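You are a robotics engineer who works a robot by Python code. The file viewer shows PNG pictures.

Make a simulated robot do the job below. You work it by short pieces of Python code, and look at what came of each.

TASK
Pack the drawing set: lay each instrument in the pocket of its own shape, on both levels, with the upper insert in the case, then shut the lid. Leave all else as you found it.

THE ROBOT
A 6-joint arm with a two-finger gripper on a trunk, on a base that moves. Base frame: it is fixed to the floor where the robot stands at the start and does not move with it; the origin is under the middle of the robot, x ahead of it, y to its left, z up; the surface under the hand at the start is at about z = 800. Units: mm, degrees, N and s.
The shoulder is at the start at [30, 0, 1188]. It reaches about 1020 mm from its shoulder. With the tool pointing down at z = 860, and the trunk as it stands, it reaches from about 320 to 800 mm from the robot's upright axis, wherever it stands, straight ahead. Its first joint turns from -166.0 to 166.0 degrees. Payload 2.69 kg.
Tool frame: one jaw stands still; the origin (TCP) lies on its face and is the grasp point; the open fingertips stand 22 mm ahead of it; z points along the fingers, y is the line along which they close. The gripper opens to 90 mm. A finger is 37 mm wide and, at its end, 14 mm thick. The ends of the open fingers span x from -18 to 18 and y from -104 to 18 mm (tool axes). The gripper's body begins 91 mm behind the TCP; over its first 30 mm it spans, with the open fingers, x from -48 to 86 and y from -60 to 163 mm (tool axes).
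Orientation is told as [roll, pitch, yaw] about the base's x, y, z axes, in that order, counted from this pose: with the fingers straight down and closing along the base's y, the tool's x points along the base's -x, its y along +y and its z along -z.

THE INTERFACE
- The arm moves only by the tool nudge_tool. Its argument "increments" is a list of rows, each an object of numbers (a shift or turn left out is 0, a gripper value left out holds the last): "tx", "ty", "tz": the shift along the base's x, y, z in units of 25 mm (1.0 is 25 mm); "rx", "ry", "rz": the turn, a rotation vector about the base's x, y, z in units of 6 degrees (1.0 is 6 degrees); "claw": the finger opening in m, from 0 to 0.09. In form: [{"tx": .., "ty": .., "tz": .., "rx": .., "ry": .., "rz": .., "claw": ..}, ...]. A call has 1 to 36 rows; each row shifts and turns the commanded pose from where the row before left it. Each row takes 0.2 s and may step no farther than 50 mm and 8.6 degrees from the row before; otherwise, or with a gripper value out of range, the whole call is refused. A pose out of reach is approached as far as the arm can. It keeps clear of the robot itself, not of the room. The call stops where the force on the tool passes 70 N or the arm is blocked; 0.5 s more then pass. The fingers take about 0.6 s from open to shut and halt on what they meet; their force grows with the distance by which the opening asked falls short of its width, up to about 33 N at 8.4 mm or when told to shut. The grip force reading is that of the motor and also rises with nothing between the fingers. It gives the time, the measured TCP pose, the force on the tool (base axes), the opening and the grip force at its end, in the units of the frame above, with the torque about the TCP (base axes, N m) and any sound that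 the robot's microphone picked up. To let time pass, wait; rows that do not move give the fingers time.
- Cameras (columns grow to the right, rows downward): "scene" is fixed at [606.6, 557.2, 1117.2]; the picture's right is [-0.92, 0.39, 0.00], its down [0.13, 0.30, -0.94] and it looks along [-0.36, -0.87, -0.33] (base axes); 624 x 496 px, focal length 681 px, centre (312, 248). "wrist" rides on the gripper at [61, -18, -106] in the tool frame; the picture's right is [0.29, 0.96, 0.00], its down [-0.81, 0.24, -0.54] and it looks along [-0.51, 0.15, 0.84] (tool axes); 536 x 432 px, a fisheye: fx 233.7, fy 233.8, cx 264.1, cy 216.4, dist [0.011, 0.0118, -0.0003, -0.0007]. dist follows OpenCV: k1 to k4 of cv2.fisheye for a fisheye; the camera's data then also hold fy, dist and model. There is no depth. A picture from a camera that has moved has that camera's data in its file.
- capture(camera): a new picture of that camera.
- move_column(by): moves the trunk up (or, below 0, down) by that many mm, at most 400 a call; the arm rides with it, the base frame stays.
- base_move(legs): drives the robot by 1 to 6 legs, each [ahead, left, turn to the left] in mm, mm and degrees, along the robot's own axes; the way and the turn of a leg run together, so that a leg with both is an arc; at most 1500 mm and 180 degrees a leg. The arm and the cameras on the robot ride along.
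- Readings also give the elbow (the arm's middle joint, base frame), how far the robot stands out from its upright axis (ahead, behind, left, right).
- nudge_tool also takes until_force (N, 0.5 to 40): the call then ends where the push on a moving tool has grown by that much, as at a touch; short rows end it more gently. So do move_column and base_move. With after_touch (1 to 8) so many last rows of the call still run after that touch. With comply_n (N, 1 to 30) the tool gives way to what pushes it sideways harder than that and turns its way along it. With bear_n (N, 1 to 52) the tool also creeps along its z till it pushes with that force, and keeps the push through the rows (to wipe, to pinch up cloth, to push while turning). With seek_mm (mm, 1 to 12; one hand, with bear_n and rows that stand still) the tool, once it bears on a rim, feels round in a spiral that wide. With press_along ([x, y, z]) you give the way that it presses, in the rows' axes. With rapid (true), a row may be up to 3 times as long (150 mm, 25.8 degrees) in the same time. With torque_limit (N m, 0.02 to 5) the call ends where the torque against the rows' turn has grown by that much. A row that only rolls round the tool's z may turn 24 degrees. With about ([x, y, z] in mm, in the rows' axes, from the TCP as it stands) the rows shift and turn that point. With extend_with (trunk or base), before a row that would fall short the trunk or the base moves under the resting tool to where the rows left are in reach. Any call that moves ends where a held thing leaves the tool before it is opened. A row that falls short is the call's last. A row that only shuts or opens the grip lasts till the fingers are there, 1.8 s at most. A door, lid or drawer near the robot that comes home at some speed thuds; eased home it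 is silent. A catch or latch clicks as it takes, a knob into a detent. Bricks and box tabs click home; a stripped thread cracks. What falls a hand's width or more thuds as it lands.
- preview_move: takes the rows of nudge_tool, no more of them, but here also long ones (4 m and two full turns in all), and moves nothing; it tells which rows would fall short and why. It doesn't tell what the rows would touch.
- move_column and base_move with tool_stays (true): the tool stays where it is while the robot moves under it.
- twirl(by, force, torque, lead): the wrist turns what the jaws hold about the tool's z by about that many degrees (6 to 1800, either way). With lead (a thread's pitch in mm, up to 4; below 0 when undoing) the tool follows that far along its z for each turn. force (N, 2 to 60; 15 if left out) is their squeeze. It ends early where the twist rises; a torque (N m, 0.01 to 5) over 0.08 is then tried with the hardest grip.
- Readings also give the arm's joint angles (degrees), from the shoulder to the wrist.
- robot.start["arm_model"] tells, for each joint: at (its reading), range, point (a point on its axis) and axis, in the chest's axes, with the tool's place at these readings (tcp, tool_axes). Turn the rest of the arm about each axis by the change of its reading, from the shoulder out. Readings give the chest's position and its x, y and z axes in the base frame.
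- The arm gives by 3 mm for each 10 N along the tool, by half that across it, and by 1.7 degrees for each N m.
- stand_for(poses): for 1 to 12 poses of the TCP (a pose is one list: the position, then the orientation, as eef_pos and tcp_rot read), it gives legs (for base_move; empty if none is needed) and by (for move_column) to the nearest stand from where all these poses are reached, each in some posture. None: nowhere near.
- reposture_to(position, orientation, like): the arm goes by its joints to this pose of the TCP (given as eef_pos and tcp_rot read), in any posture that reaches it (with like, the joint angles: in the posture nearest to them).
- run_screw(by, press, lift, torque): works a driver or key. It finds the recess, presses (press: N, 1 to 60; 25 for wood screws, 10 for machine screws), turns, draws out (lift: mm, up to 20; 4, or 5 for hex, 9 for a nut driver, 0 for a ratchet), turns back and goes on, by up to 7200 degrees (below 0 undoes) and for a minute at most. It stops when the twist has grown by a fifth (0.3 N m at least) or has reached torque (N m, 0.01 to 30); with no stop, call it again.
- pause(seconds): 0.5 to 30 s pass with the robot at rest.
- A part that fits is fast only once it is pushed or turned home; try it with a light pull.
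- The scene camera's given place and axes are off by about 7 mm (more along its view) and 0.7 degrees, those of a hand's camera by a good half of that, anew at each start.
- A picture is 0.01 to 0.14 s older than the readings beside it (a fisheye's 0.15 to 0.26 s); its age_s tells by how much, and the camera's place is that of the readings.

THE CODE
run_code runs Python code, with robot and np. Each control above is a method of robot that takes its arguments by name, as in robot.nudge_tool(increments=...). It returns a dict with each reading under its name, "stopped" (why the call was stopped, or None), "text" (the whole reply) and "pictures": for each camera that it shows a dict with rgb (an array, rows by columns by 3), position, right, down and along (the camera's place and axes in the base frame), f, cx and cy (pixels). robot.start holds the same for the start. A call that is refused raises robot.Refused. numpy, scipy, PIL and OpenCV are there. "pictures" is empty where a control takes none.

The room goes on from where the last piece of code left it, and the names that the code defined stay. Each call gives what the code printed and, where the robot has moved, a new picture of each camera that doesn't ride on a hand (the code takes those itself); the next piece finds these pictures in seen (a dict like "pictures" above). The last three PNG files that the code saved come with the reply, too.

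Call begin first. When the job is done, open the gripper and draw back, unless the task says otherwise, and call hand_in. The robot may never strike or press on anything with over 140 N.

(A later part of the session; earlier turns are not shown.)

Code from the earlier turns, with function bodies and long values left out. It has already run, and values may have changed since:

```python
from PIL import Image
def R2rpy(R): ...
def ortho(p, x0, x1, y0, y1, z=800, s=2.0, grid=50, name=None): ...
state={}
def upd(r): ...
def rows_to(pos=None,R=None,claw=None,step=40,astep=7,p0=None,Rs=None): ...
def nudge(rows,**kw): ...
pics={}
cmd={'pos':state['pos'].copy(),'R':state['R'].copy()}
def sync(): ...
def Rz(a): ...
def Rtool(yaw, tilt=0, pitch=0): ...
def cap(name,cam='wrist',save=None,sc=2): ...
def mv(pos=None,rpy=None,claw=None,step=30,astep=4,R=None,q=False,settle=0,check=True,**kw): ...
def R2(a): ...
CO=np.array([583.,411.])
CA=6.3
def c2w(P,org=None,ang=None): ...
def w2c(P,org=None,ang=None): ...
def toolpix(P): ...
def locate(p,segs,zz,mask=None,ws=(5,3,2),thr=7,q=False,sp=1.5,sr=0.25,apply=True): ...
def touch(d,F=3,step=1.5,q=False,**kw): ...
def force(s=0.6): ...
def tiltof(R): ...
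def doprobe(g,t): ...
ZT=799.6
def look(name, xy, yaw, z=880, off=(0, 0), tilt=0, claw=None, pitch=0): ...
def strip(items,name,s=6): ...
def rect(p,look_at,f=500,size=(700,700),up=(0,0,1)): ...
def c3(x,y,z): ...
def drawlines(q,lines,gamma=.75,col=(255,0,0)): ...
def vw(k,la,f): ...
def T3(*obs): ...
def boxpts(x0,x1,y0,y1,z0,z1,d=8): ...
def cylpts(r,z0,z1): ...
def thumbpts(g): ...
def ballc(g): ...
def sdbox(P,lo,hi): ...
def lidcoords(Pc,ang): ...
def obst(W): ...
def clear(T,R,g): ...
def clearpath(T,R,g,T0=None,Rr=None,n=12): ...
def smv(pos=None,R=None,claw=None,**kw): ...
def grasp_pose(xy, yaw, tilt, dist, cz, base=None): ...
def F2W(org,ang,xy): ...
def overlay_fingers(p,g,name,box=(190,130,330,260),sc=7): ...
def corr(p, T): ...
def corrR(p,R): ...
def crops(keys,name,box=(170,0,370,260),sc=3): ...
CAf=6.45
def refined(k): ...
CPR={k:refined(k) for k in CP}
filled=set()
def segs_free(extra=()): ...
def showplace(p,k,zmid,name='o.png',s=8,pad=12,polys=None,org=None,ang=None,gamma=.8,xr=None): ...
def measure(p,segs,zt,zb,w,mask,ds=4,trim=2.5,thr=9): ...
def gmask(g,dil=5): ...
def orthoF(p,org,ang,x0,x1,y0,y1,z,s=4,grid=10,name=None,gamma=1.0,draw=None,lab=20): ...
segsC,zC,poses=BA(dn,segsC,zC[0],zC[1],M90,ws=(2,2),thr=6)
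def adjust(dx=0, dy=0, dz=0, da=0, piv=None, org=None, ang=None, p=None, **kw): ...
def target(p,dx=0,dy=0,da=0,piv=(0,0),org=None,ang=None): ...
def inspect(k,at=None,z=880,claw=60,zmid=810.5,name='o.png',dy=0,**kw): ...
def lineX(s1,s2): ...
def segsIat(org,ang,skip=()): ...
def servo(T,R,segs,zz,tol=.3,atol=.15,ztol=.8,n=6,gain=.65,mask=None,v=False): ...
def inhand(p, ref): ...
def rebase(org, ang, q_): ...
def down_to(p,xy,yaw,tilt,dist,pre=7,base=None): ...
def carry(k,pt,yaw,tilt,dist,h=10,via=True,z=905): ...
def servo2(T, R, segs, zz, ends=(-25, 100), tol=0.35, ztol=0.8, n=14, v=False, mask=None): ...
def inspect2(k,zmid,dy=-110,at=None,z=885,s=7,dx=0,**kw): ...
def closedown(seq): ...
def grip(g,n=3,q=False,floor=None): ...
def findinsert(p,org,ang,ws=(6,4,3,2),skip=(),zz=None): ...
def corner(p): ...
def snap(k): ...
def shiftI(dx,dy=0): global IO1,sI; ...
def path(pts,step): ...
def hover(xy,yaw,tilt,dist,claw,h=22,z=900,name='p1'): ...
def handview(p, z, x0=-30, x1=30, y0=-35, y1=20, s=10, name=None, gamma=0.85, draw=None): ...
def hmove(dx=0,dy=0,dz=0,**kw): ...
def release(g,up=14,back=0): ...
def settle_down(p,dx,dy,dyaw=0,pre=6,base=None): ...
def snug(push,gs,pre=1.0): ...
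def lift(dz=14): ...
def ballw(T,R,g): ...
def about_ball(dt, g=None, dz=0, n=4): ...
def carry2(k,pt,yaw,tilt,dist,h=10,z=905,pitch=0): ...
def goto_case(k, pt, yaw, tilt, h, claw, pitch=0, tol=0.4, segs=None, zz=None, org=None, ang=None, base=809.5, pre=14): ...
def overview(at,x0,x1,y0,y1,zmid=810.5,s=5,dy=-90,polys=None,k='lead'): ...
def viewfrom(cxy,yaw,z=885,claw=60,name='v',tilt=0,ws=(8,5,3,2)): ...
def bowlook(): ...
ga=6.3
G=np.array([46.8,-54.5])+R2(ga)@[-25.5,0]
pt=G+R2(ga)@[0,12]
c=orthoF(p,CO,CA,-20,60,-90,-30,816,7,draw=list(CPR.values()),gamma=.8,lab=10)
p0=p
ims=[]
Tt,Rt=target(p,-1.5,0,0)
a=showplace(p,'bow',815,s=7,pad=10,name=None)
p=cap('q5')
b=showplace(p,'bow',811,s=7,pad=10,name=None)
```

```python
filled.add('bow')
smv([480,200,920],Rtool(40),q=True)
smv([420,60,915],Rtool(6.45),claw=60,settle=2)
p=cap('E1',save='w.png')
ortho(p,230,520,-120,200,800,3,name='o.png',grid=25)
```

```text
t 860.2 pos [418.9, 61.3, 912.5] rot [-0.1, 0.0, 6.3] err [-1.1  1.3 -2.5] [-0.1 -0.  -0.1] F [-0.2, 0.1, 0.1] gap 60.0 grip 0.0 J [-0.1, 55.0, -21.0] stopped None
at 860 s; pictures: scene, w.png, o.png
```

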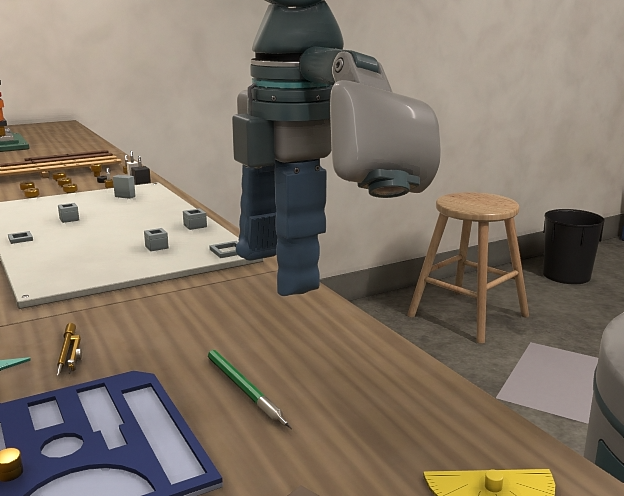

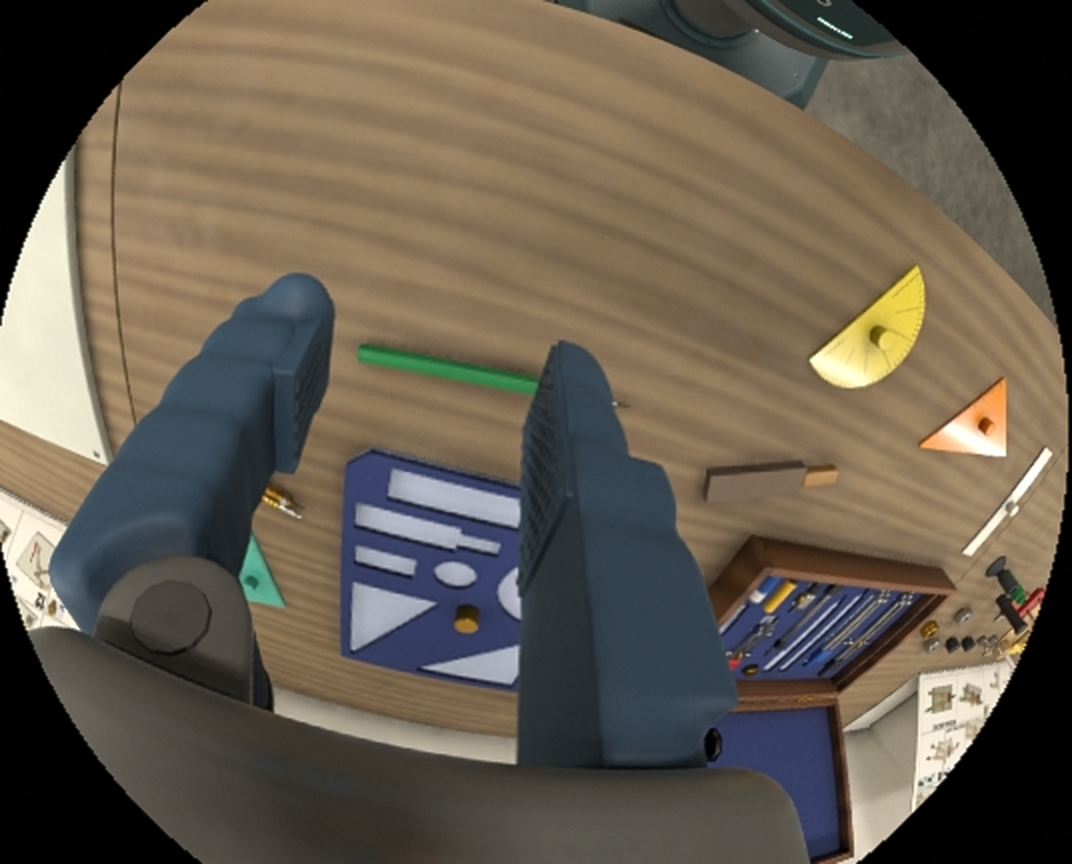

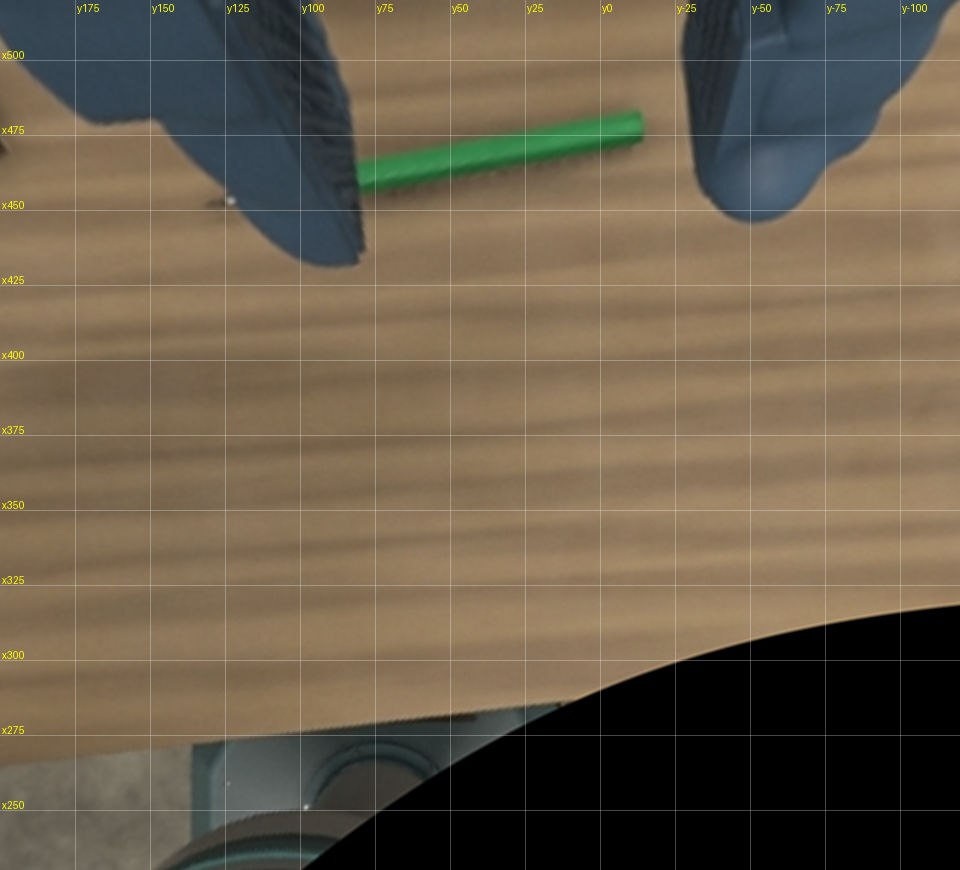

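```python
edge=lambda y: 288-0.114*y
p=hover((464.8,47),-80,20,9,20,h=26,z=900)
handview(p,804.6,-100,70,-30,20,5,name='hv.png')
```

```text
t 867.5 pos [463.4, 45.7, 844.4] rot [19.8, -0.2, -80.1] err [-2.9 -1.6 -1.9] [-0.2  0.2 -0.1] F [0.2, 0.0, -0.5] gap 20.1 grip 0.2 J [21.9, 26.0, 42.1] stopped None
at 868 s; pictures: scene, w.png, hv.png
```

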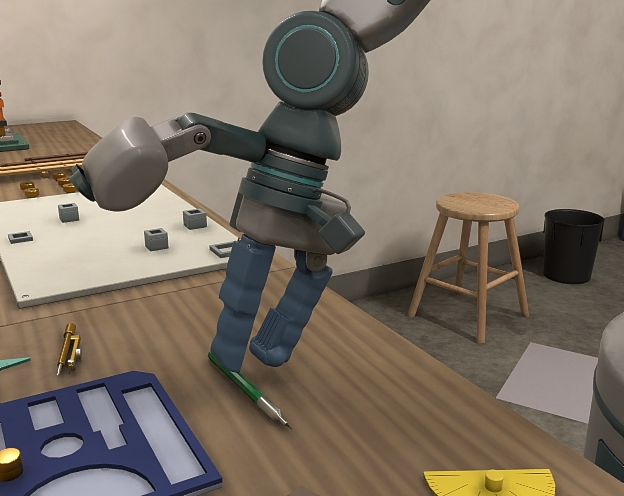

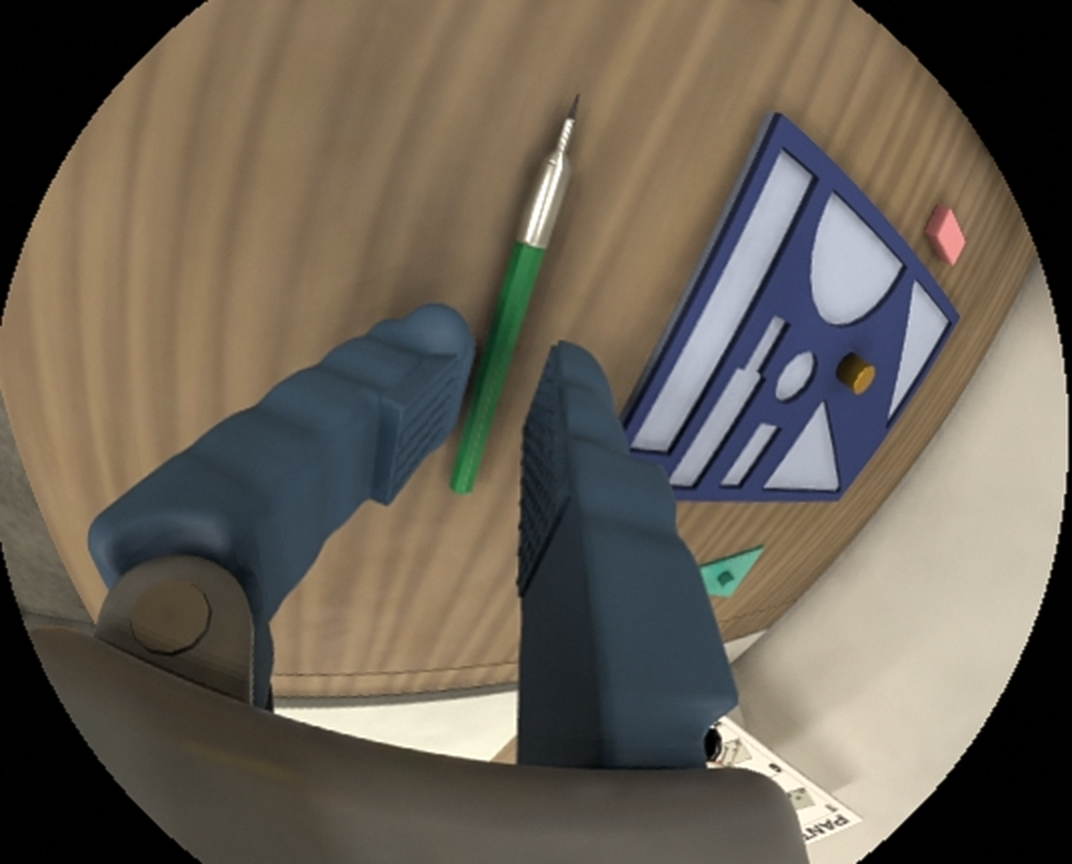

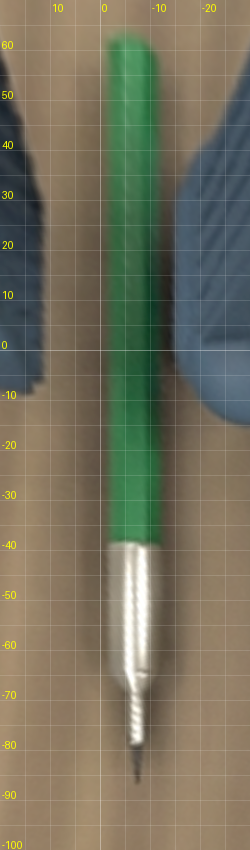

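```python
hmove(dy=2.0,dz=-10,step=6); grip(15.5,2); p=cap('p1')
p=settle_down(p,0,0,0,pre=7)
a=handview(p,804.6,-100,70,-25,15,5)
hmove(dz=.6,settle=0); hmove(dy=-1.5,step=1.2); grip(10.5,2); touch([0,0,-5],2.5,1); hmove(dz=.6); 
grip(6.5,2); p=cap('p3'); b=handview(p,804.6,-100,70,-25,15,5); print(p['tcp'])
Image.fromarray(np.hstack([a,b])).save('hv.png')
```

```text
grip: gap 15.1 force 0.1 F [-0.1, 0.0, -0.5] pos [467.3, 46.2, 835.5] None
touch [467.5, 46.7, 821.0] [19.6, -0.1, -80.1] F [0.2, 0.7, 1.2] gap 14.6 stopped stopped in row 5: the force on the tool 
grip: gap 10.8 force 0.0 F [-0.7, 0.8, 0.0] pos [464.5, 47.4, 821.1] None
touch [466.0, 47.1, 821.3] [19.6, -0.1, -80.1] F [0.8, 1.1, 1.6] gap 10.8 stopped stopped in row 3: the force on the tool 
grip: gap 5.4 force 0.1 F [0.5, -0.5, -0.2] pos [465.2, 47.5, 822.2] None
[465.2  47.5 822.2]
at 877 s; pictures: scene, hv.png
```

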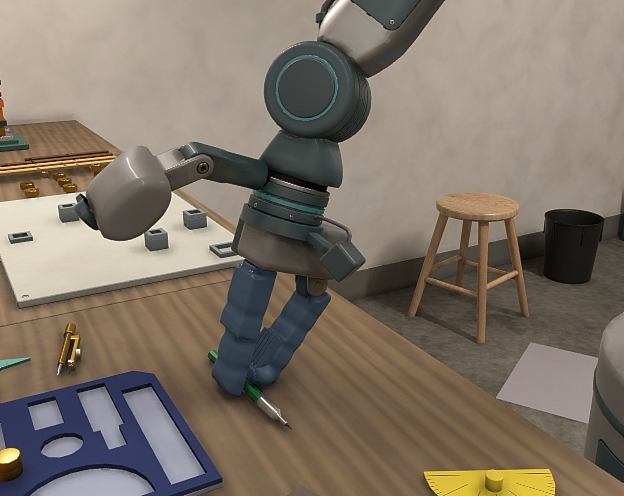

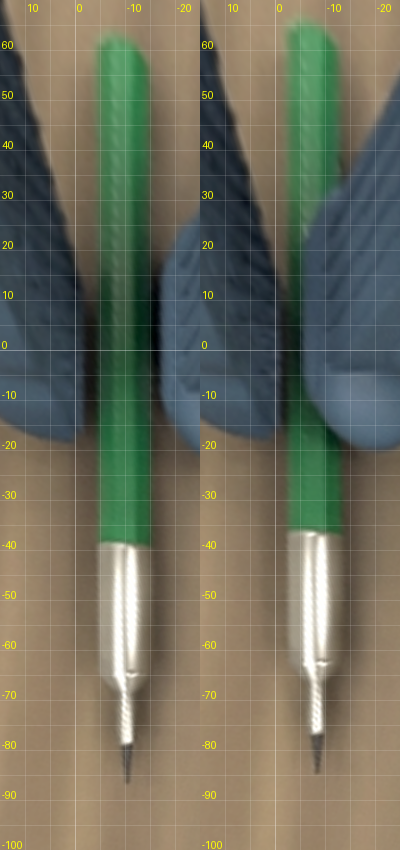

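```python
p=pics['p3']; c=p['tcp']+22*p['R'][:,2]; xy=c[:2]+R2(-80)@[0,-7.7]
hmove(dz=5)
T,R=grasp_pose(xy,-80,30,8.3,6.5)
mv(corr(p,T),R=corrR(p,R),q=True,astep=3,settle=1); 
grip(1,2); print(state['r']['finger_gap'])
r=touch([0,0,-8],3,1); print(force())
p=cap('p3'); handview(p,804.6,-100,70,-25,15,5,name='hv.png'); print(p['tcp'][2]+22*p['R'][2,2]-ZT, ballw(p['tcp'],p['R'],state['r']['finger_gap'])[2]-9.7-ZT)
```

```text
grip: gap 0.0 force 25.4 F [-1.0, -0.2, -0.4] pos [463.1, 46.5, 825.3] None
0.0
touch [462.5, 46.5, 819.6] [29.7, 0.0, -80.2] F [-0.8, 0.3, 1.2] gap 0.0 stopped stopped in row 8: the force on the tool 
(array([0.1, 0.5, 0.6]), array([ 0.03, -0.01,  0.  ]))
0.8901066823598285 4.799145704655075
at 883 s; pictures: scene, hv.png
```

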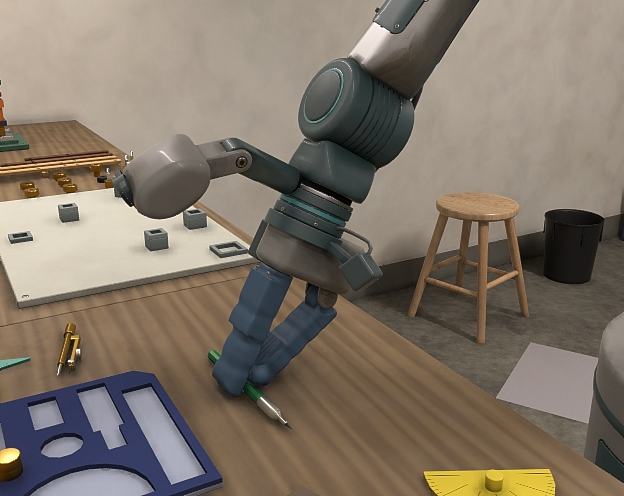

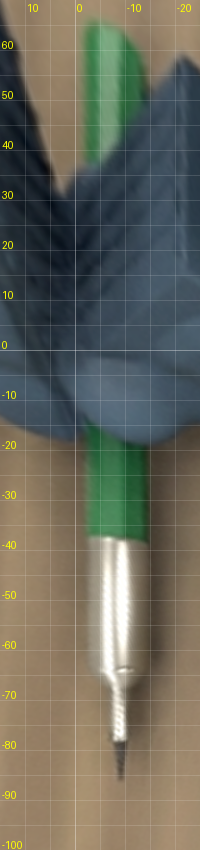

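```python
def drag(dxy,dyaw,piv=(0,-8),dz=0,step=6,astep=3):
    # slide the hand on the table: piv is a point in the hand frame about the tip corner
    R0_=cmd['R'].copy(); yaw=np.degrees(np.arctan2(-R0_[1,0],-R0_[0,0])); c=cmd['pos']+22*R0_[:,2]
    Pv=np.r_[c[:2]+R2(yaw)@np.array(piv,float),0]; off=cmd['pos']-Pv
    n=int(max(np.linalg.norm(dxy)/step,abs(dyaw)/astep,1)+.999); rows=[]; P=cmd['pos'].copy(); Rp=R0_
    for i in range(1,n+1):
        Rn=Rz(dyaw*i/n)@R0_; Tn=Pv+np.r_[np.array(dxy)*i/n,dz*i/n]+Rz(dyaw*i/n)@off
        rows+=rows_to(Tn,Rn,None,50,8,P,Rp); P,Rp=Tn,Rn
    r=nudge(rows+[dict(),dict()])
    if r['stopped']: sync(); print(r['text'])
    else: cmd['pos']=P; cmd['R']=Rp
    print('drag',r['eef_pos'],r['tcp_rot'],'F',r['ft_force'],'J',r['joint angles'][4:]); return r
hmove(dz=-.5); ims=[]
for d,a_ in (((-25,-5),-30),((-25,-5),-32),((-20,-5),-31.5)):
    drag(d,a_); p=cap('d1'); ims.append(handview(p,804.6,-100,70,-25,15,5))
Image.fromarray(np.hstack(ims)).save('hv.png')
```

```text
drag [438.6, 44.0, 819.0] [30.4, 0.0, -106.4] F [0.9, -0.3, 6.9] J [71.0, -0.1, 19.2]
drag [416.2, 40.9, 819.6] [29.9, 0.5, -138.4] F [0.0, 0.6, 4.2] J [109.3, -19.9, 16.2]
drag [396.7, 35.1, 819.5] [30.1, 0.4, -169.6] F [0.9, -0.3, 6.8] J [126.6, -37.1, 30.6]
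at 892 s; pictures: scene, hv.png
```

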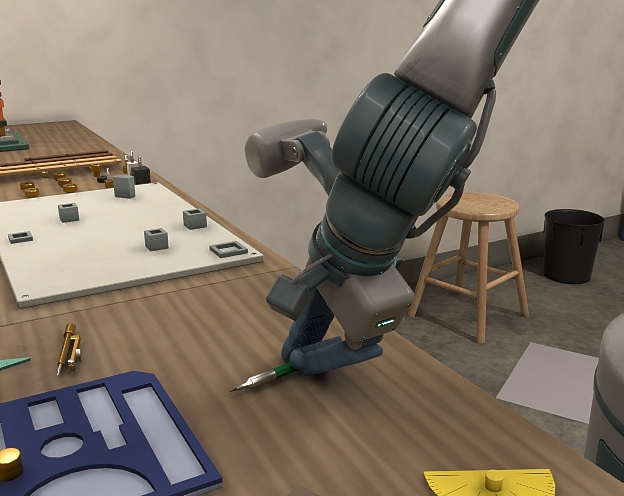

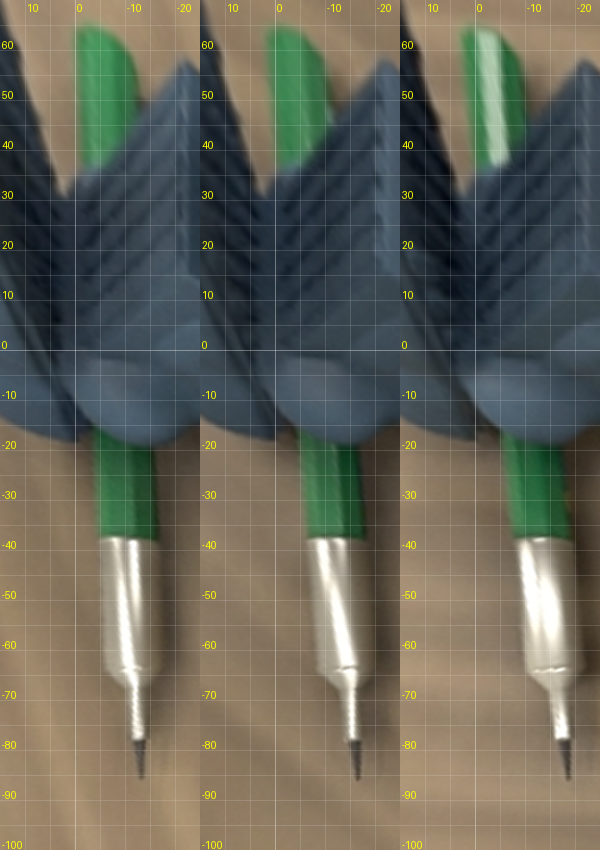

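```python
print(R2rpy(cmd['R']),cmd['pos'],state['pos'],state['r']['joint angles'])
sync()
def hw(p,xy):
    c=p['tcp']+22*p['R'][:,2]; yaw=np.degrees(np.arctan2(-p['R'][1,0],-p['R'][0,0])); return c[:2]+R2(yaw)@np.array(xy,float)
rear=hw(p,(62.5,-3.5)); tip=hw(p,(-86,-18.5)); print(rear,tip,edge(rear[1]))
drag((-15,-2),-9.5); p=cap('d1'); a=handview(p,804.6,-100,80,-30,20,5)
drag(R2(6.45)@[-25,0],0); p=cap('d1',save='w.png'); b=handview(p,804.6,-100,80,-30,20,5)
Image.fromarray(np.hstack([a,b])).save('hv.png'); print(hw(p,(62.5,-3.5)),edge(20))
```

```text
[  30.00013431    0.29544229 -173.44790508] [396.42938827  35.32672966 819.1       ] [396.7  35.1 819.5] [3.9, 18.5, 0.0, 128.6, 126.6, -37.1, 30.6]
[336.71737011  16.43206397] [480.06994635  57.9927291 ] 286.12674470709584
drag [383.6, 33.1, 820.0] [30.2, 0.5, -179.2] F [0.7, 0.6, 4.6] J [131.2, -41.6, 35.2]
drag [358.3, 31.9, 819.2] [30.2, 0.6, -179.0] F [4.2, 1.1, 6.8] J [128.9, -40.0, 37.4]
[296.14065227  23.24741314] 285.72
at 894 s; pictures: scene, w.png, hv.png
```

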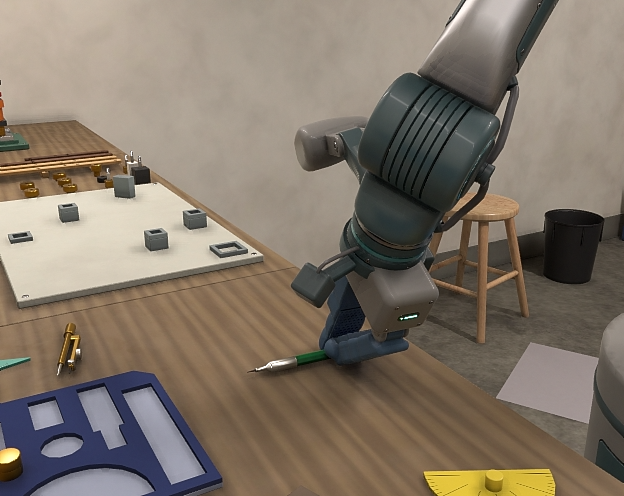

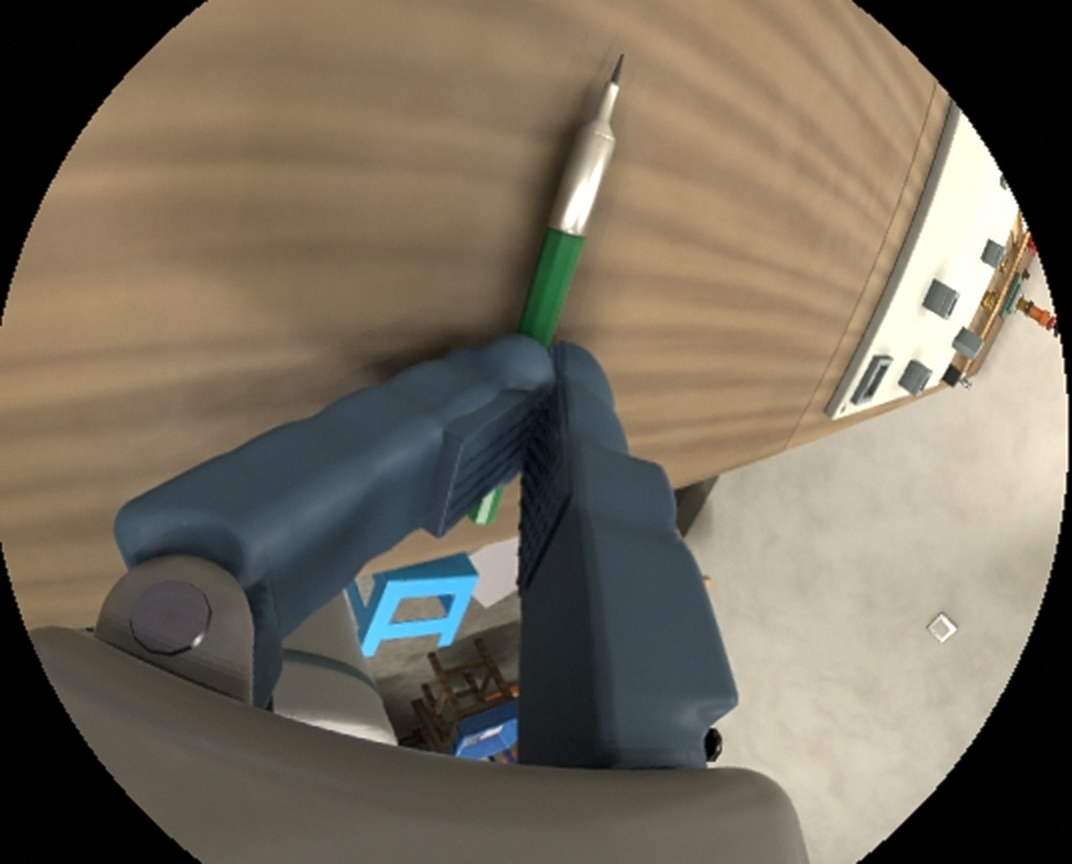

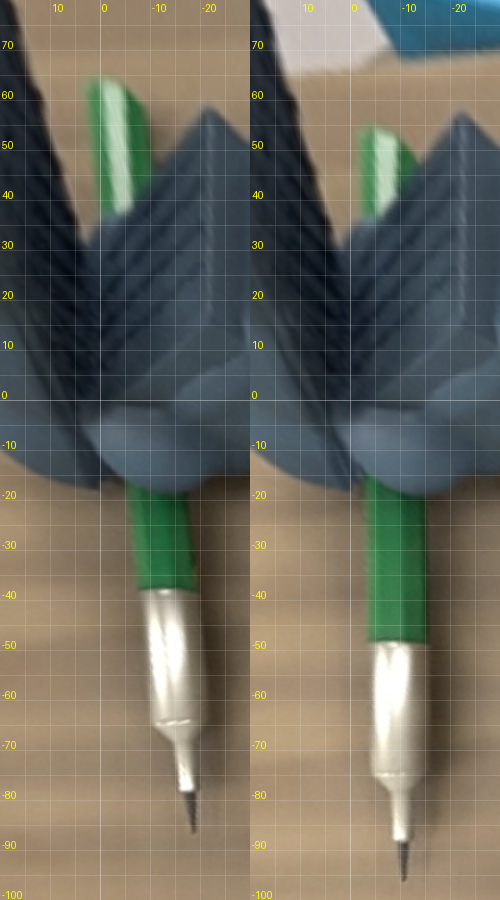

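```python
p=pics['d1']; xy=hw(p,(-25,-9.0)); yaw=-177.8
hmove(dz=4,step=2)
T,R=grasp_pose(xy,yaw,35,8.0,5.5)
mv(corr(p,T),R=corrR(p,R),q=True,astep=3,settle=1,step=10,check=False)
r=touch([0,0,-8],3,1); hmove(dz=-.7); print(force())
p=cap('d1'); a=handview(p,804.6,-80,110,-30,20,4.5); print(p['tcp'][2]+22*p['R'][2,2]-ZT)
drag(R2(yaw)@[25,0],0,step=3); p=cap('d1',save='w.png'); b=handview(p,804.6,-80,110,-30,20,4.5)
Image.fromarray(np.hstack([a,b])).save('hv.png'); print(hw(p,(0,-8)),edge(20))
```

```text
touch [384.5, 34.8, 817.0] [34.9, -0.3, -178.0] F [0.8, 0.8, 2.4] gap 0.0 stopped stopped in row 5: the force on the tool 
(array([-0.2, -0.4,  2.1]), array([-0.03, -0.04,  0.02]))
-0.6430939355652754
drag [358.3, 32.6, 818.4] [34.9, -0.3, -178.1] F [1.5, -0.6, 3.3] J [123.5, -43.2, 43.3]
[358.3576674   28.01218045] 285.72
at 901 s; pictures: scene, w.png, hv.png
```

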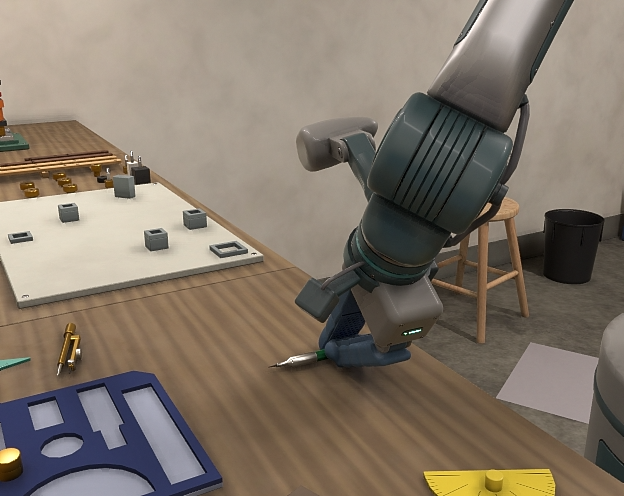

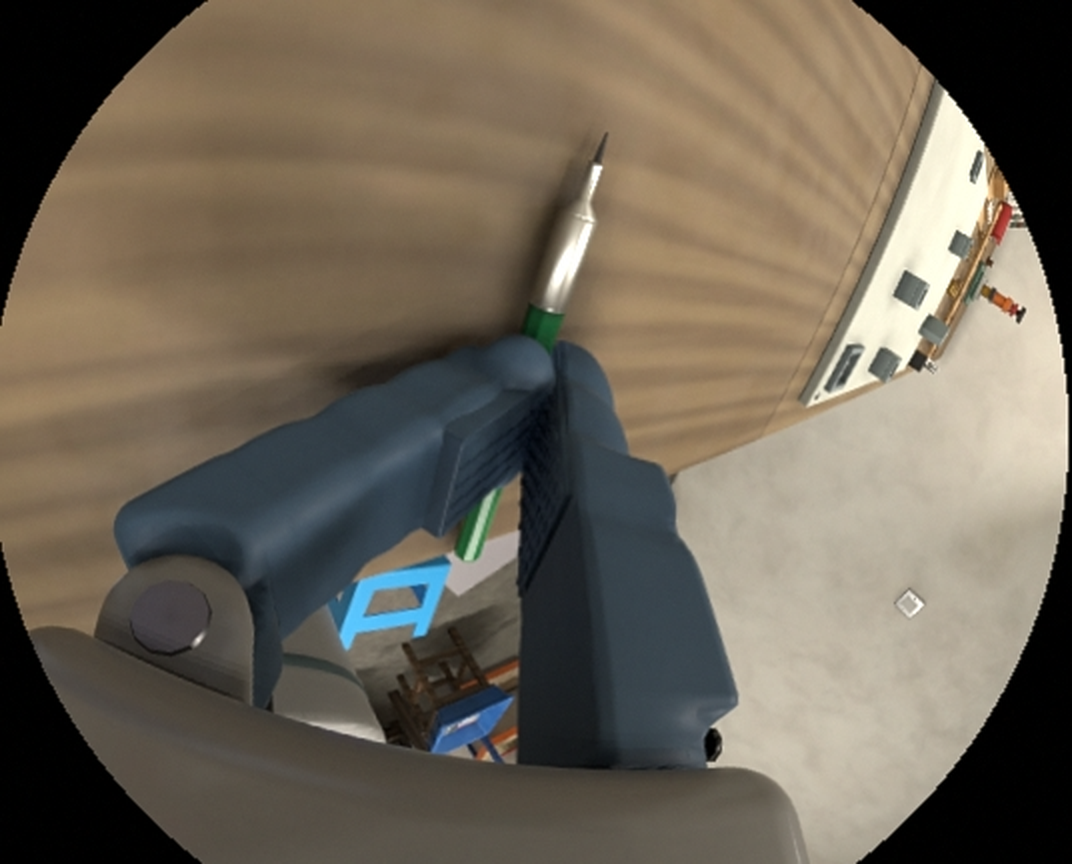

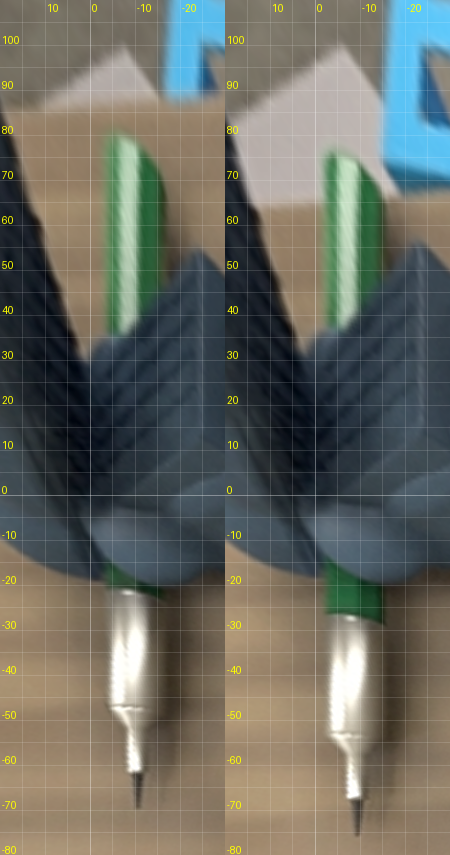

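```python
ims=[]
for d in (24,16):
    drag(R2(yaw)@[d,0],0,step=3); p=cap('d1',save='w.png'); ims.append(handview(p,804.6,-100,100,-30,20,4.5)); print(hw(p,(0,-8)),edge(hw(p,(0,-8))[1]))
Image.fromarray(np.hstack(ims)).save('hv.png')
```

```text
drag [334.1, 33.3, 817.5] [34.9, -0.2, -178.0] F [0.7, -1.0, 3.5] J [121.9, -42.3, 45.4]
[334.19714665  28.71338711] 284.72667386916413
drag [320.3, 32.9, 818.3] [34.9, -0.3, -178.0] F [-0.2, 0.9, 3.1] J [120.8, -41.7, 46.4]
[320.36567456  28.31228808] 284.7723991585143
at 905 s; pictures: scene, w.png, hv.png
```

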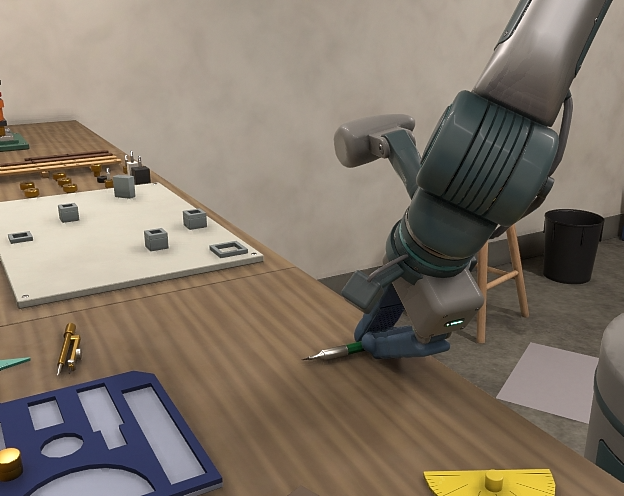

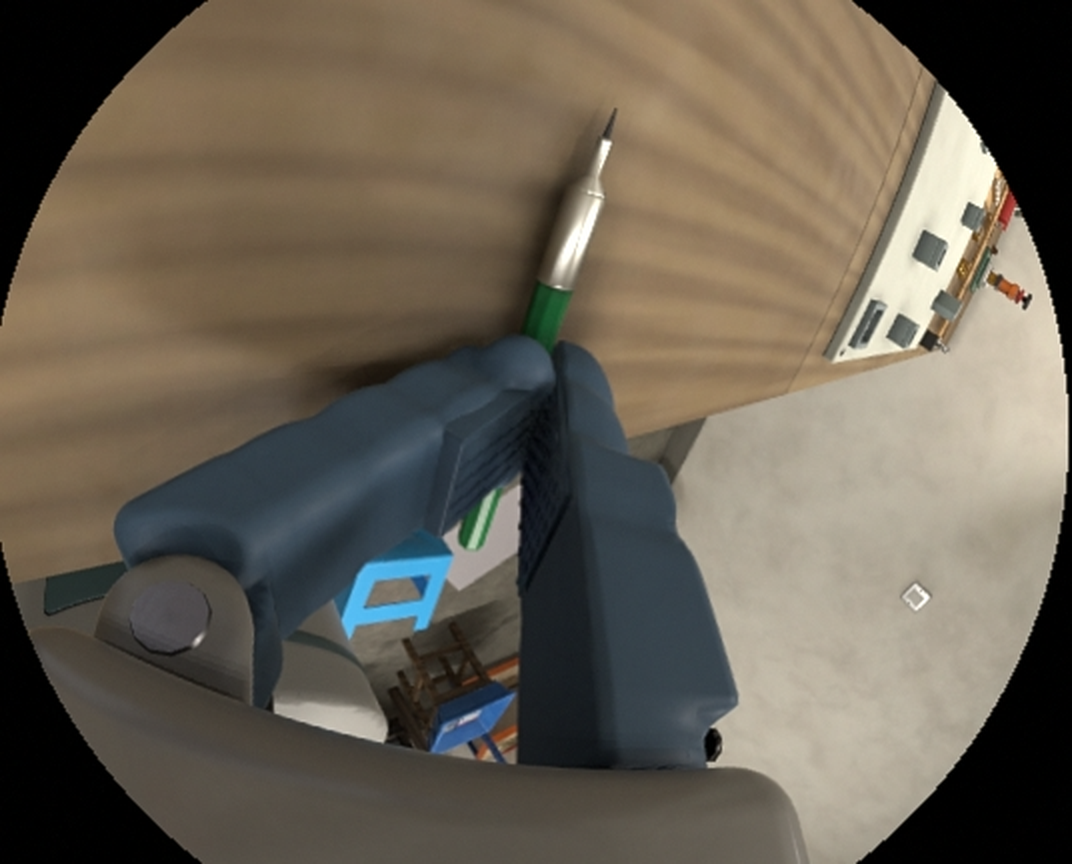

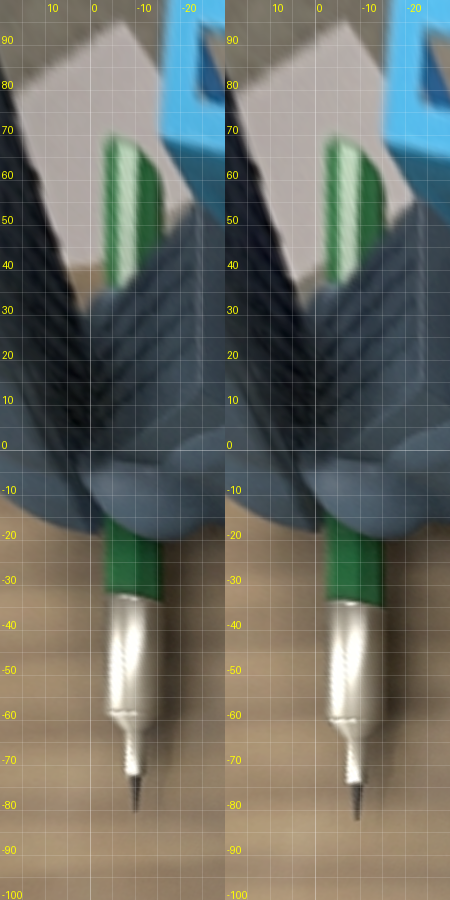

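```python
drag(R2(yaw)@[9,0],0,step=3); p=cap('d1'); tipw=hw(p,(-83.5,-9))
hmove(dz=3,step=1); hmove(dz=12,step=4); mv(cmd['pos']+[0,0,30],q=True,check=False)
rearw=tipw+R2(yaw)@[146,0]; print(tipw,rearw,edge(rearw[1]))
G=rearw+R2(yaw)@[-11,0]
T,R=grasp_pose(G,yaw,21,13,40)
print(robot.preview_move(increments=rows_to(T,R,None,25,6,cmd['pos'],cmd['R']))['text'])
```

```text
drag [309.6, 32.1, 819.5] [34.9, -0.3, -178.0] F [0.0, 1.0, -0.6] J [120.3, -41.4, 47.1]
[393.07990912  31.42578688] [247.18752333  25.82116676] 285.05638698957574
every row is in reach
at 909 s; pictures: scene
```

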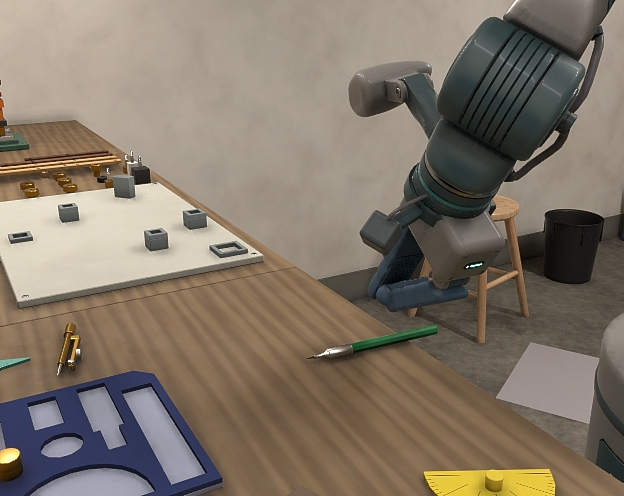

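```python
mv([340,30,960],R=Rtool(yaw,21),q=True,check=False,settle=1)
J=list(state['r']['joint angles']); print(J)
like=J[:4]+[J[4]-180,-J[5],J[6]-180]
r=upd(robot.reposture_to(position=[340,30,960],orientation=[21,0,yaw],like=like)); sync(); print(r['text'])
```

```text
[9.6, -0.7, 0.0, 123.2, 154.8, -55.8, 2.0]
t: 911.0
eef_pos: [341.1, 29.5, 960.1]
tcp_rot: [21.1, -0.2, -177.8]
ft_force: [0.1, 0.4, 0.4]
torque: [0.02, -0.02, 0.05]
finger_gap: 0.0
grasp_force: 25.1
joint angles: [10.0, -0.5, 0.0, 123.3, 154.6, -55.3, 1.9]
elbow: [5.1, 172.0, 1353.3]
trunk travel left (down, up): [-15.0, 525.0]
robot x, y, heading: [-59.4, 180.6, -0.2]
stands out: [486.0, 270.0, 270.0, 279.0]
chest position: [-57.7, 181.0, 946.4]
chest axes: [[1.0, -0.0015, -0.0018], [0.0015, 1.0, 0.0004], [0.0018, -0.0004, 1.0]]
at 911 s; pictures: scene
```

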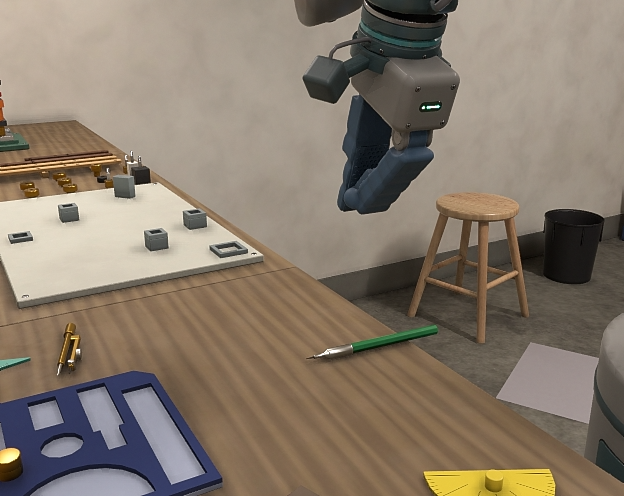

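```python
mv([380,120,980],R=Rtool(140,10),q=True,check=False,settle=1)
J=list(state['r']['joint angles']); print(J)
like=J[:4]+[J[4]-180,-J[5],J[6]-180]
r=upd(robot.reposture_to(position=[380,120,980],orientation=[10,0,140],like=like)); sync(); print(r['joint angles'],r['stopped'])
r=upd(robot.base_move(legs=[[-10,-70,0]])); sync(); print(r['text'])
```

```text
Traceback (most recent call last):
  File "code139", line 1, in <module>
    mv([380,120,980],R=Rtool(140,10),q=True,check=False,settle=1)
    ~~^^^^^^^^^^^^^^^^^^^^^^^^^^^^^^^^^^^^^^^^^^^^^^^^^^^^^^^^^^^
  File "code19", line 33, in mv
    sync(); raise Short('fell short %s %s\n%s'%(e,er,r['text']))
            ^^^^^^^^^^^^^^^^^^^^^^^^^^^^^^^^^^^^^^^^^^^^^^^^^^^^
Short: fell short [-15.3 -33.5  -7.8] [-5.3747638   1.25244883 15.50630009]
t: 912.8
eef_pos: [364.7, 86.5, 972.2]
tcp_rot: [15.2, 1.8, 155.6]
ft_force: [0.7, 1.0, -0.3]
torque: [-0.03, -0.02, 0.02]
finger_gap: 0.0
grasp_force: 25.4
joint angles: [4.6, 3.7, 0.0, 115.1, 163.6, -65.6, 27.4]
elbow: [34.1, 176.1, 1348.6]
out of reach, approached as far as the arm can: row 8 (row 8: joint 4 at its end (1 is at the shoulder); short by 10.0 mm and 5.0 degrees)
joints allow a turn about the tool's z of: [140.0, -200.0]
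trunk travel left (down, up): [-15.0, 525.0]
robot x, y, heading: [-59.4, 180.6, -0.2]
stands out: [521.0, 270.0, 270.0, 270.0]
chest position: [-57.5, 181.2, 946.4]
chest axes: [[1.0, -0.0015, -0.002], [0.0015, 1.0, 0.0001], [0.002, -0.0001, 1.0]]
at 913 s; pictures: scene
```

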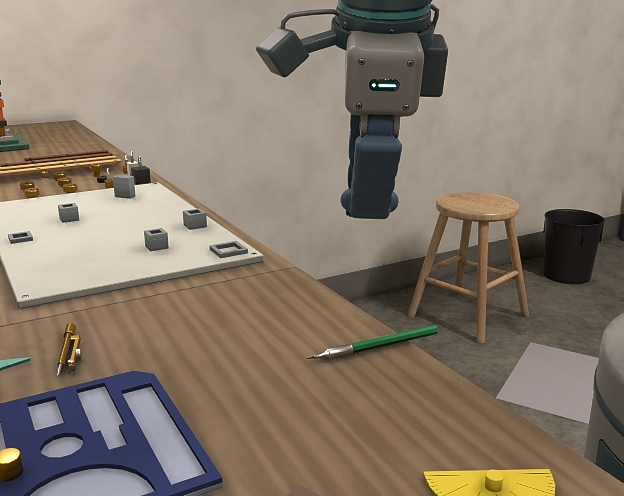

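```python
sync(); mv(cmd['pos']+[10,0,25],q=True,check=False,settle=1)
J=list(state['r']['joint angles']); like=J[:4]+[J[4]-180,-J[5],J[6]-180]; print(J,like)
r=upd(robot.reposture_to(position=[float(v) for v in state['pos']],orientation=[float(v) for v in state['rpy']],like=like)); sync(); print(r['joint angles'],r['stopped'])
r=upd(robot.base_move(legs=[[-10,-70,0]])); sync(); print(r['text'])
```

```text
[4.8, 3.6, 0.0, 111.0, 164.2, -69.5, 25.9] [4.8, 3.6, 0.0, 111.0, -15.800000000000011, 69.5, -154.1]
[4.8, 3.7, 0.0, 110.7, -15.8, 69.7, -154.3] None
t: 920.9
eef_pos: [362.7, 14.6, 998.6]
tcp_rot: [15.1, 1.8, 155.6]
ft_force: [0.0, 0.2, -0.1]
torque: [-0.01, 0.0, -0.04]
finger_gap: 0.0
grasp_force: 26.0
joint angles: [4.8, 3.7, 0.0, 110.7, -15.8, 69.7, -154.2]
elbow: [24.0, 102.9, 1350.6]
trunk travel left (down, up): [-15.0, 525.0]
robot x, y, heading: [-70.3, 108.2, 0.2]
stands out: [531.0, 270.0, 270.0, 270.0]
chest position: [-69.5, 110.1, 945.4]
chest axes: [[1.0, -0.0016, -0.002], [0.0016, 1.0, 0.0003], [0.002, -0.0003, 1.0]]
at 921 s; pictures: scene
```

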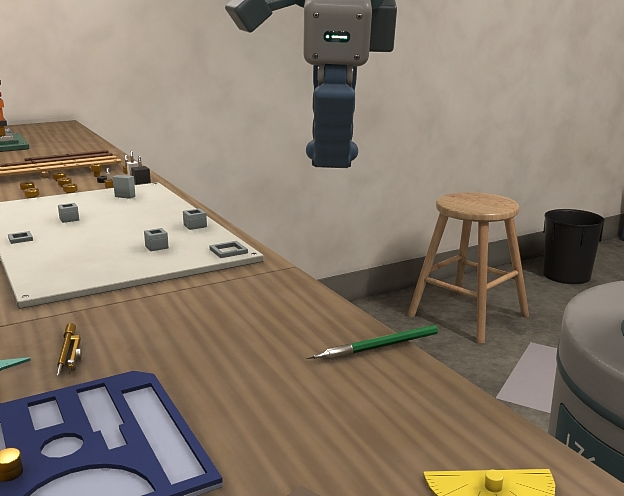

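```python
mv([300,25,900],R=Rtool(165,21),claw=22,settle=0)
T,R=grasp_pose(G,182.2,21,10,28)
mv(T+[0,0,15],R=R); mv(T,settle=2)
p=cap('p1',save='w.png')
a=handview(p,804.6,-145,30,-30,25,5); b=handview(p,799.6,-145,30,-30,25,5)
Image.fromarray(np.hstack([a,b])).save('hv.png')
```

```text
t 922.0 pos [301.9, 24.7, 900.1] rot [21.0, 0.0, 164.9] err [ 1.9 -0.3  0.1] [ 0.  -0.  -0.1] F [-0.3, 0.2, -0.1] gap 22.1 grip 0.1 J [-25.0, 55.3, -149.5] stopped None 
t 923.5 pos [260.3, 24.3, 864.8] rot [21.2, 0.1, -178.1] err [2.  0.2 1.7] [-0.2 -0.1 -0.3] F [0.6, 0.2, 0.1] gap 22.1 grip 0.1 J [-32.2, 42.6, -157.3] stopped None 
t 924.2 pos [258.1, 22.9, 847.3] rot [21.1, 0.0, -177.6] err [-0.2 -1.2 -0.8] [-0.1 -0.   0.2] F [-1.2, 1.3, 0.4] gap 22.1 grip 0.1 J [-34.3, 39.9, -155.2] stopped None
at 924 s; pictures: scene, w.png, hv.png
```

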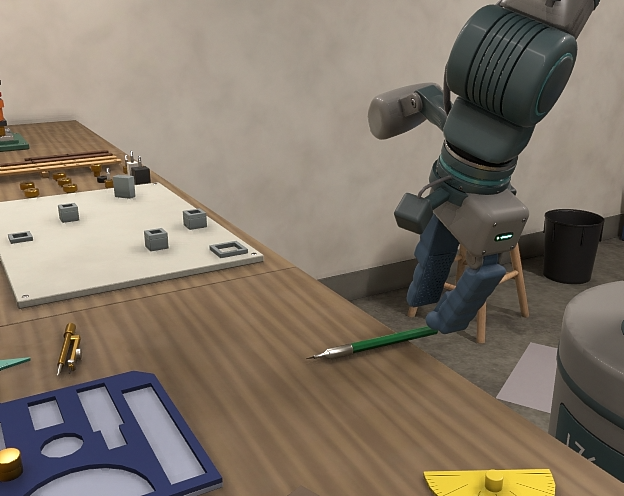

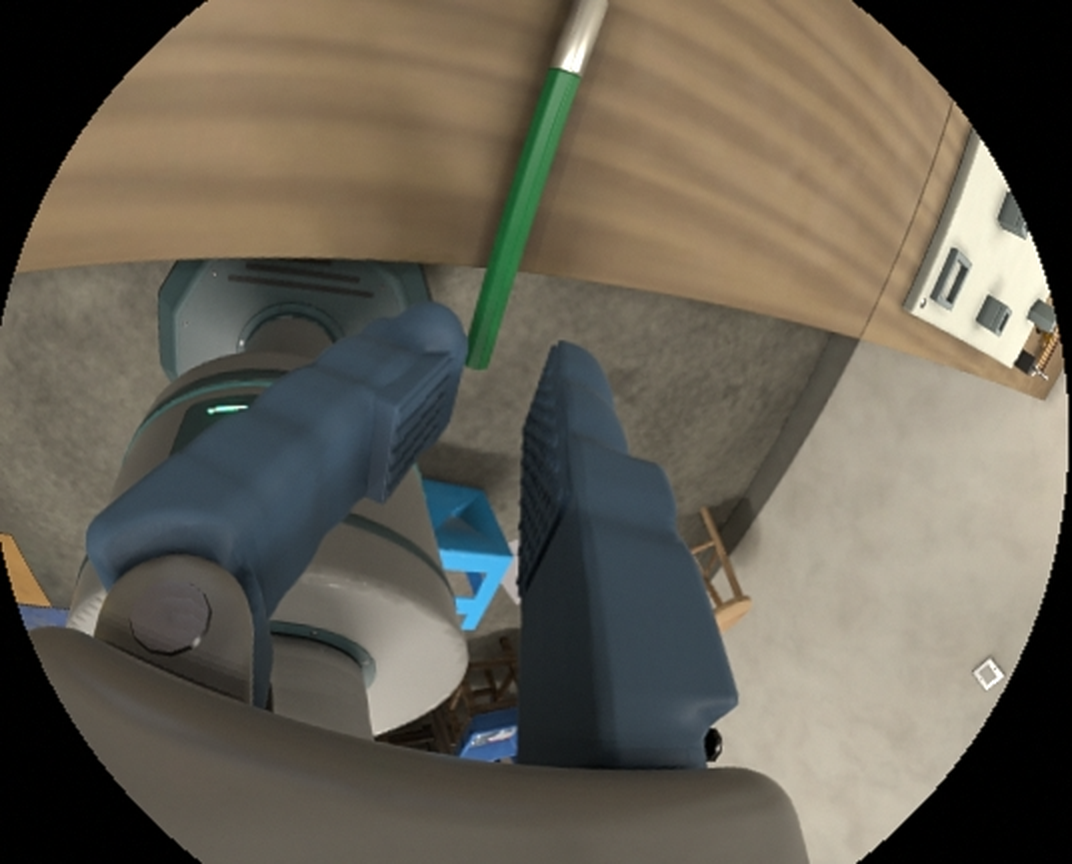

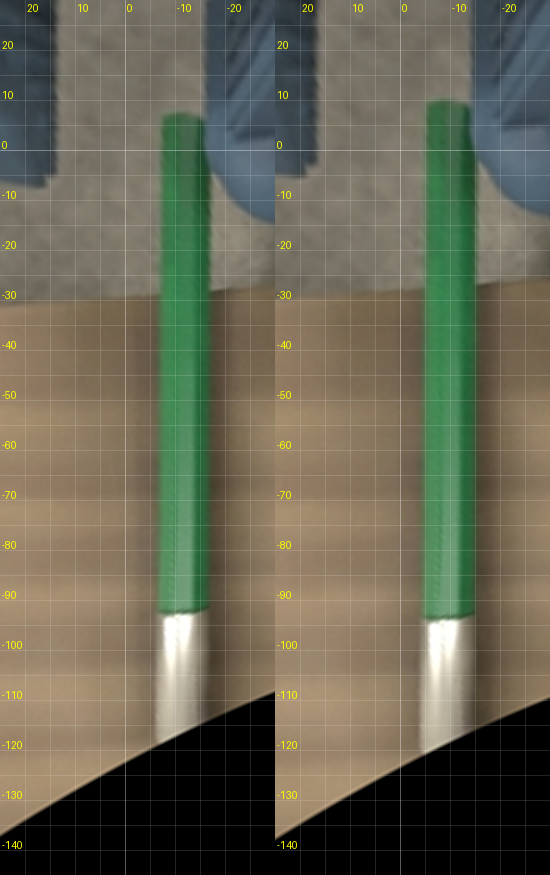

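```python
hmove(dx=-22,dz=-15,step=8); grip(18,2) if False else None
r=touch([0,0,-10],3,1.2); zt_=cmd['pos'][2]; g_=state['r']['finger_gap']
low=(g_+9.7)*np.sin(np.radians(21))+ballc(g_)[1]*np.cos(np.radians(21))+9.7; print(low,zt_-low)
ZTc=zt_-low+0.4   # table level in commanded coordinates
hmove(dz=2); hmove(dx=22,step=8,settle=2)
p=cap('p1'); a=handview(p,804.6,-125,25,-30,15,5)
r=touch([0,0,ZTc+14.2-cmd['pos'][2]],3,1.5); hmove(settle=2)
p=cap('p2',save='w.png'); b=handview(p,804.6,-125,25,-30,15,5); print(p['tcp'])
Image.fromarray(np.hstack([a,b])).save('hv.png')
```

```text
touch [281.1, 24.2, 826.9] [21.0, 0.0, -177.6] F [-0.4, -0.7, -0.2] gap 22.1 stopped stopped in row 8: the force on the tool 
26.61356111613901 800.2864388838609
touch [260.2, 24.0, 813.9] [21.1, 0.1, -177.6] F [-0.4, 0.2, -1.0] gap 22.1 stopped 
[260.2  24.2 813.8]
at 932 s; pictures: scene, w.png, hv.png
```

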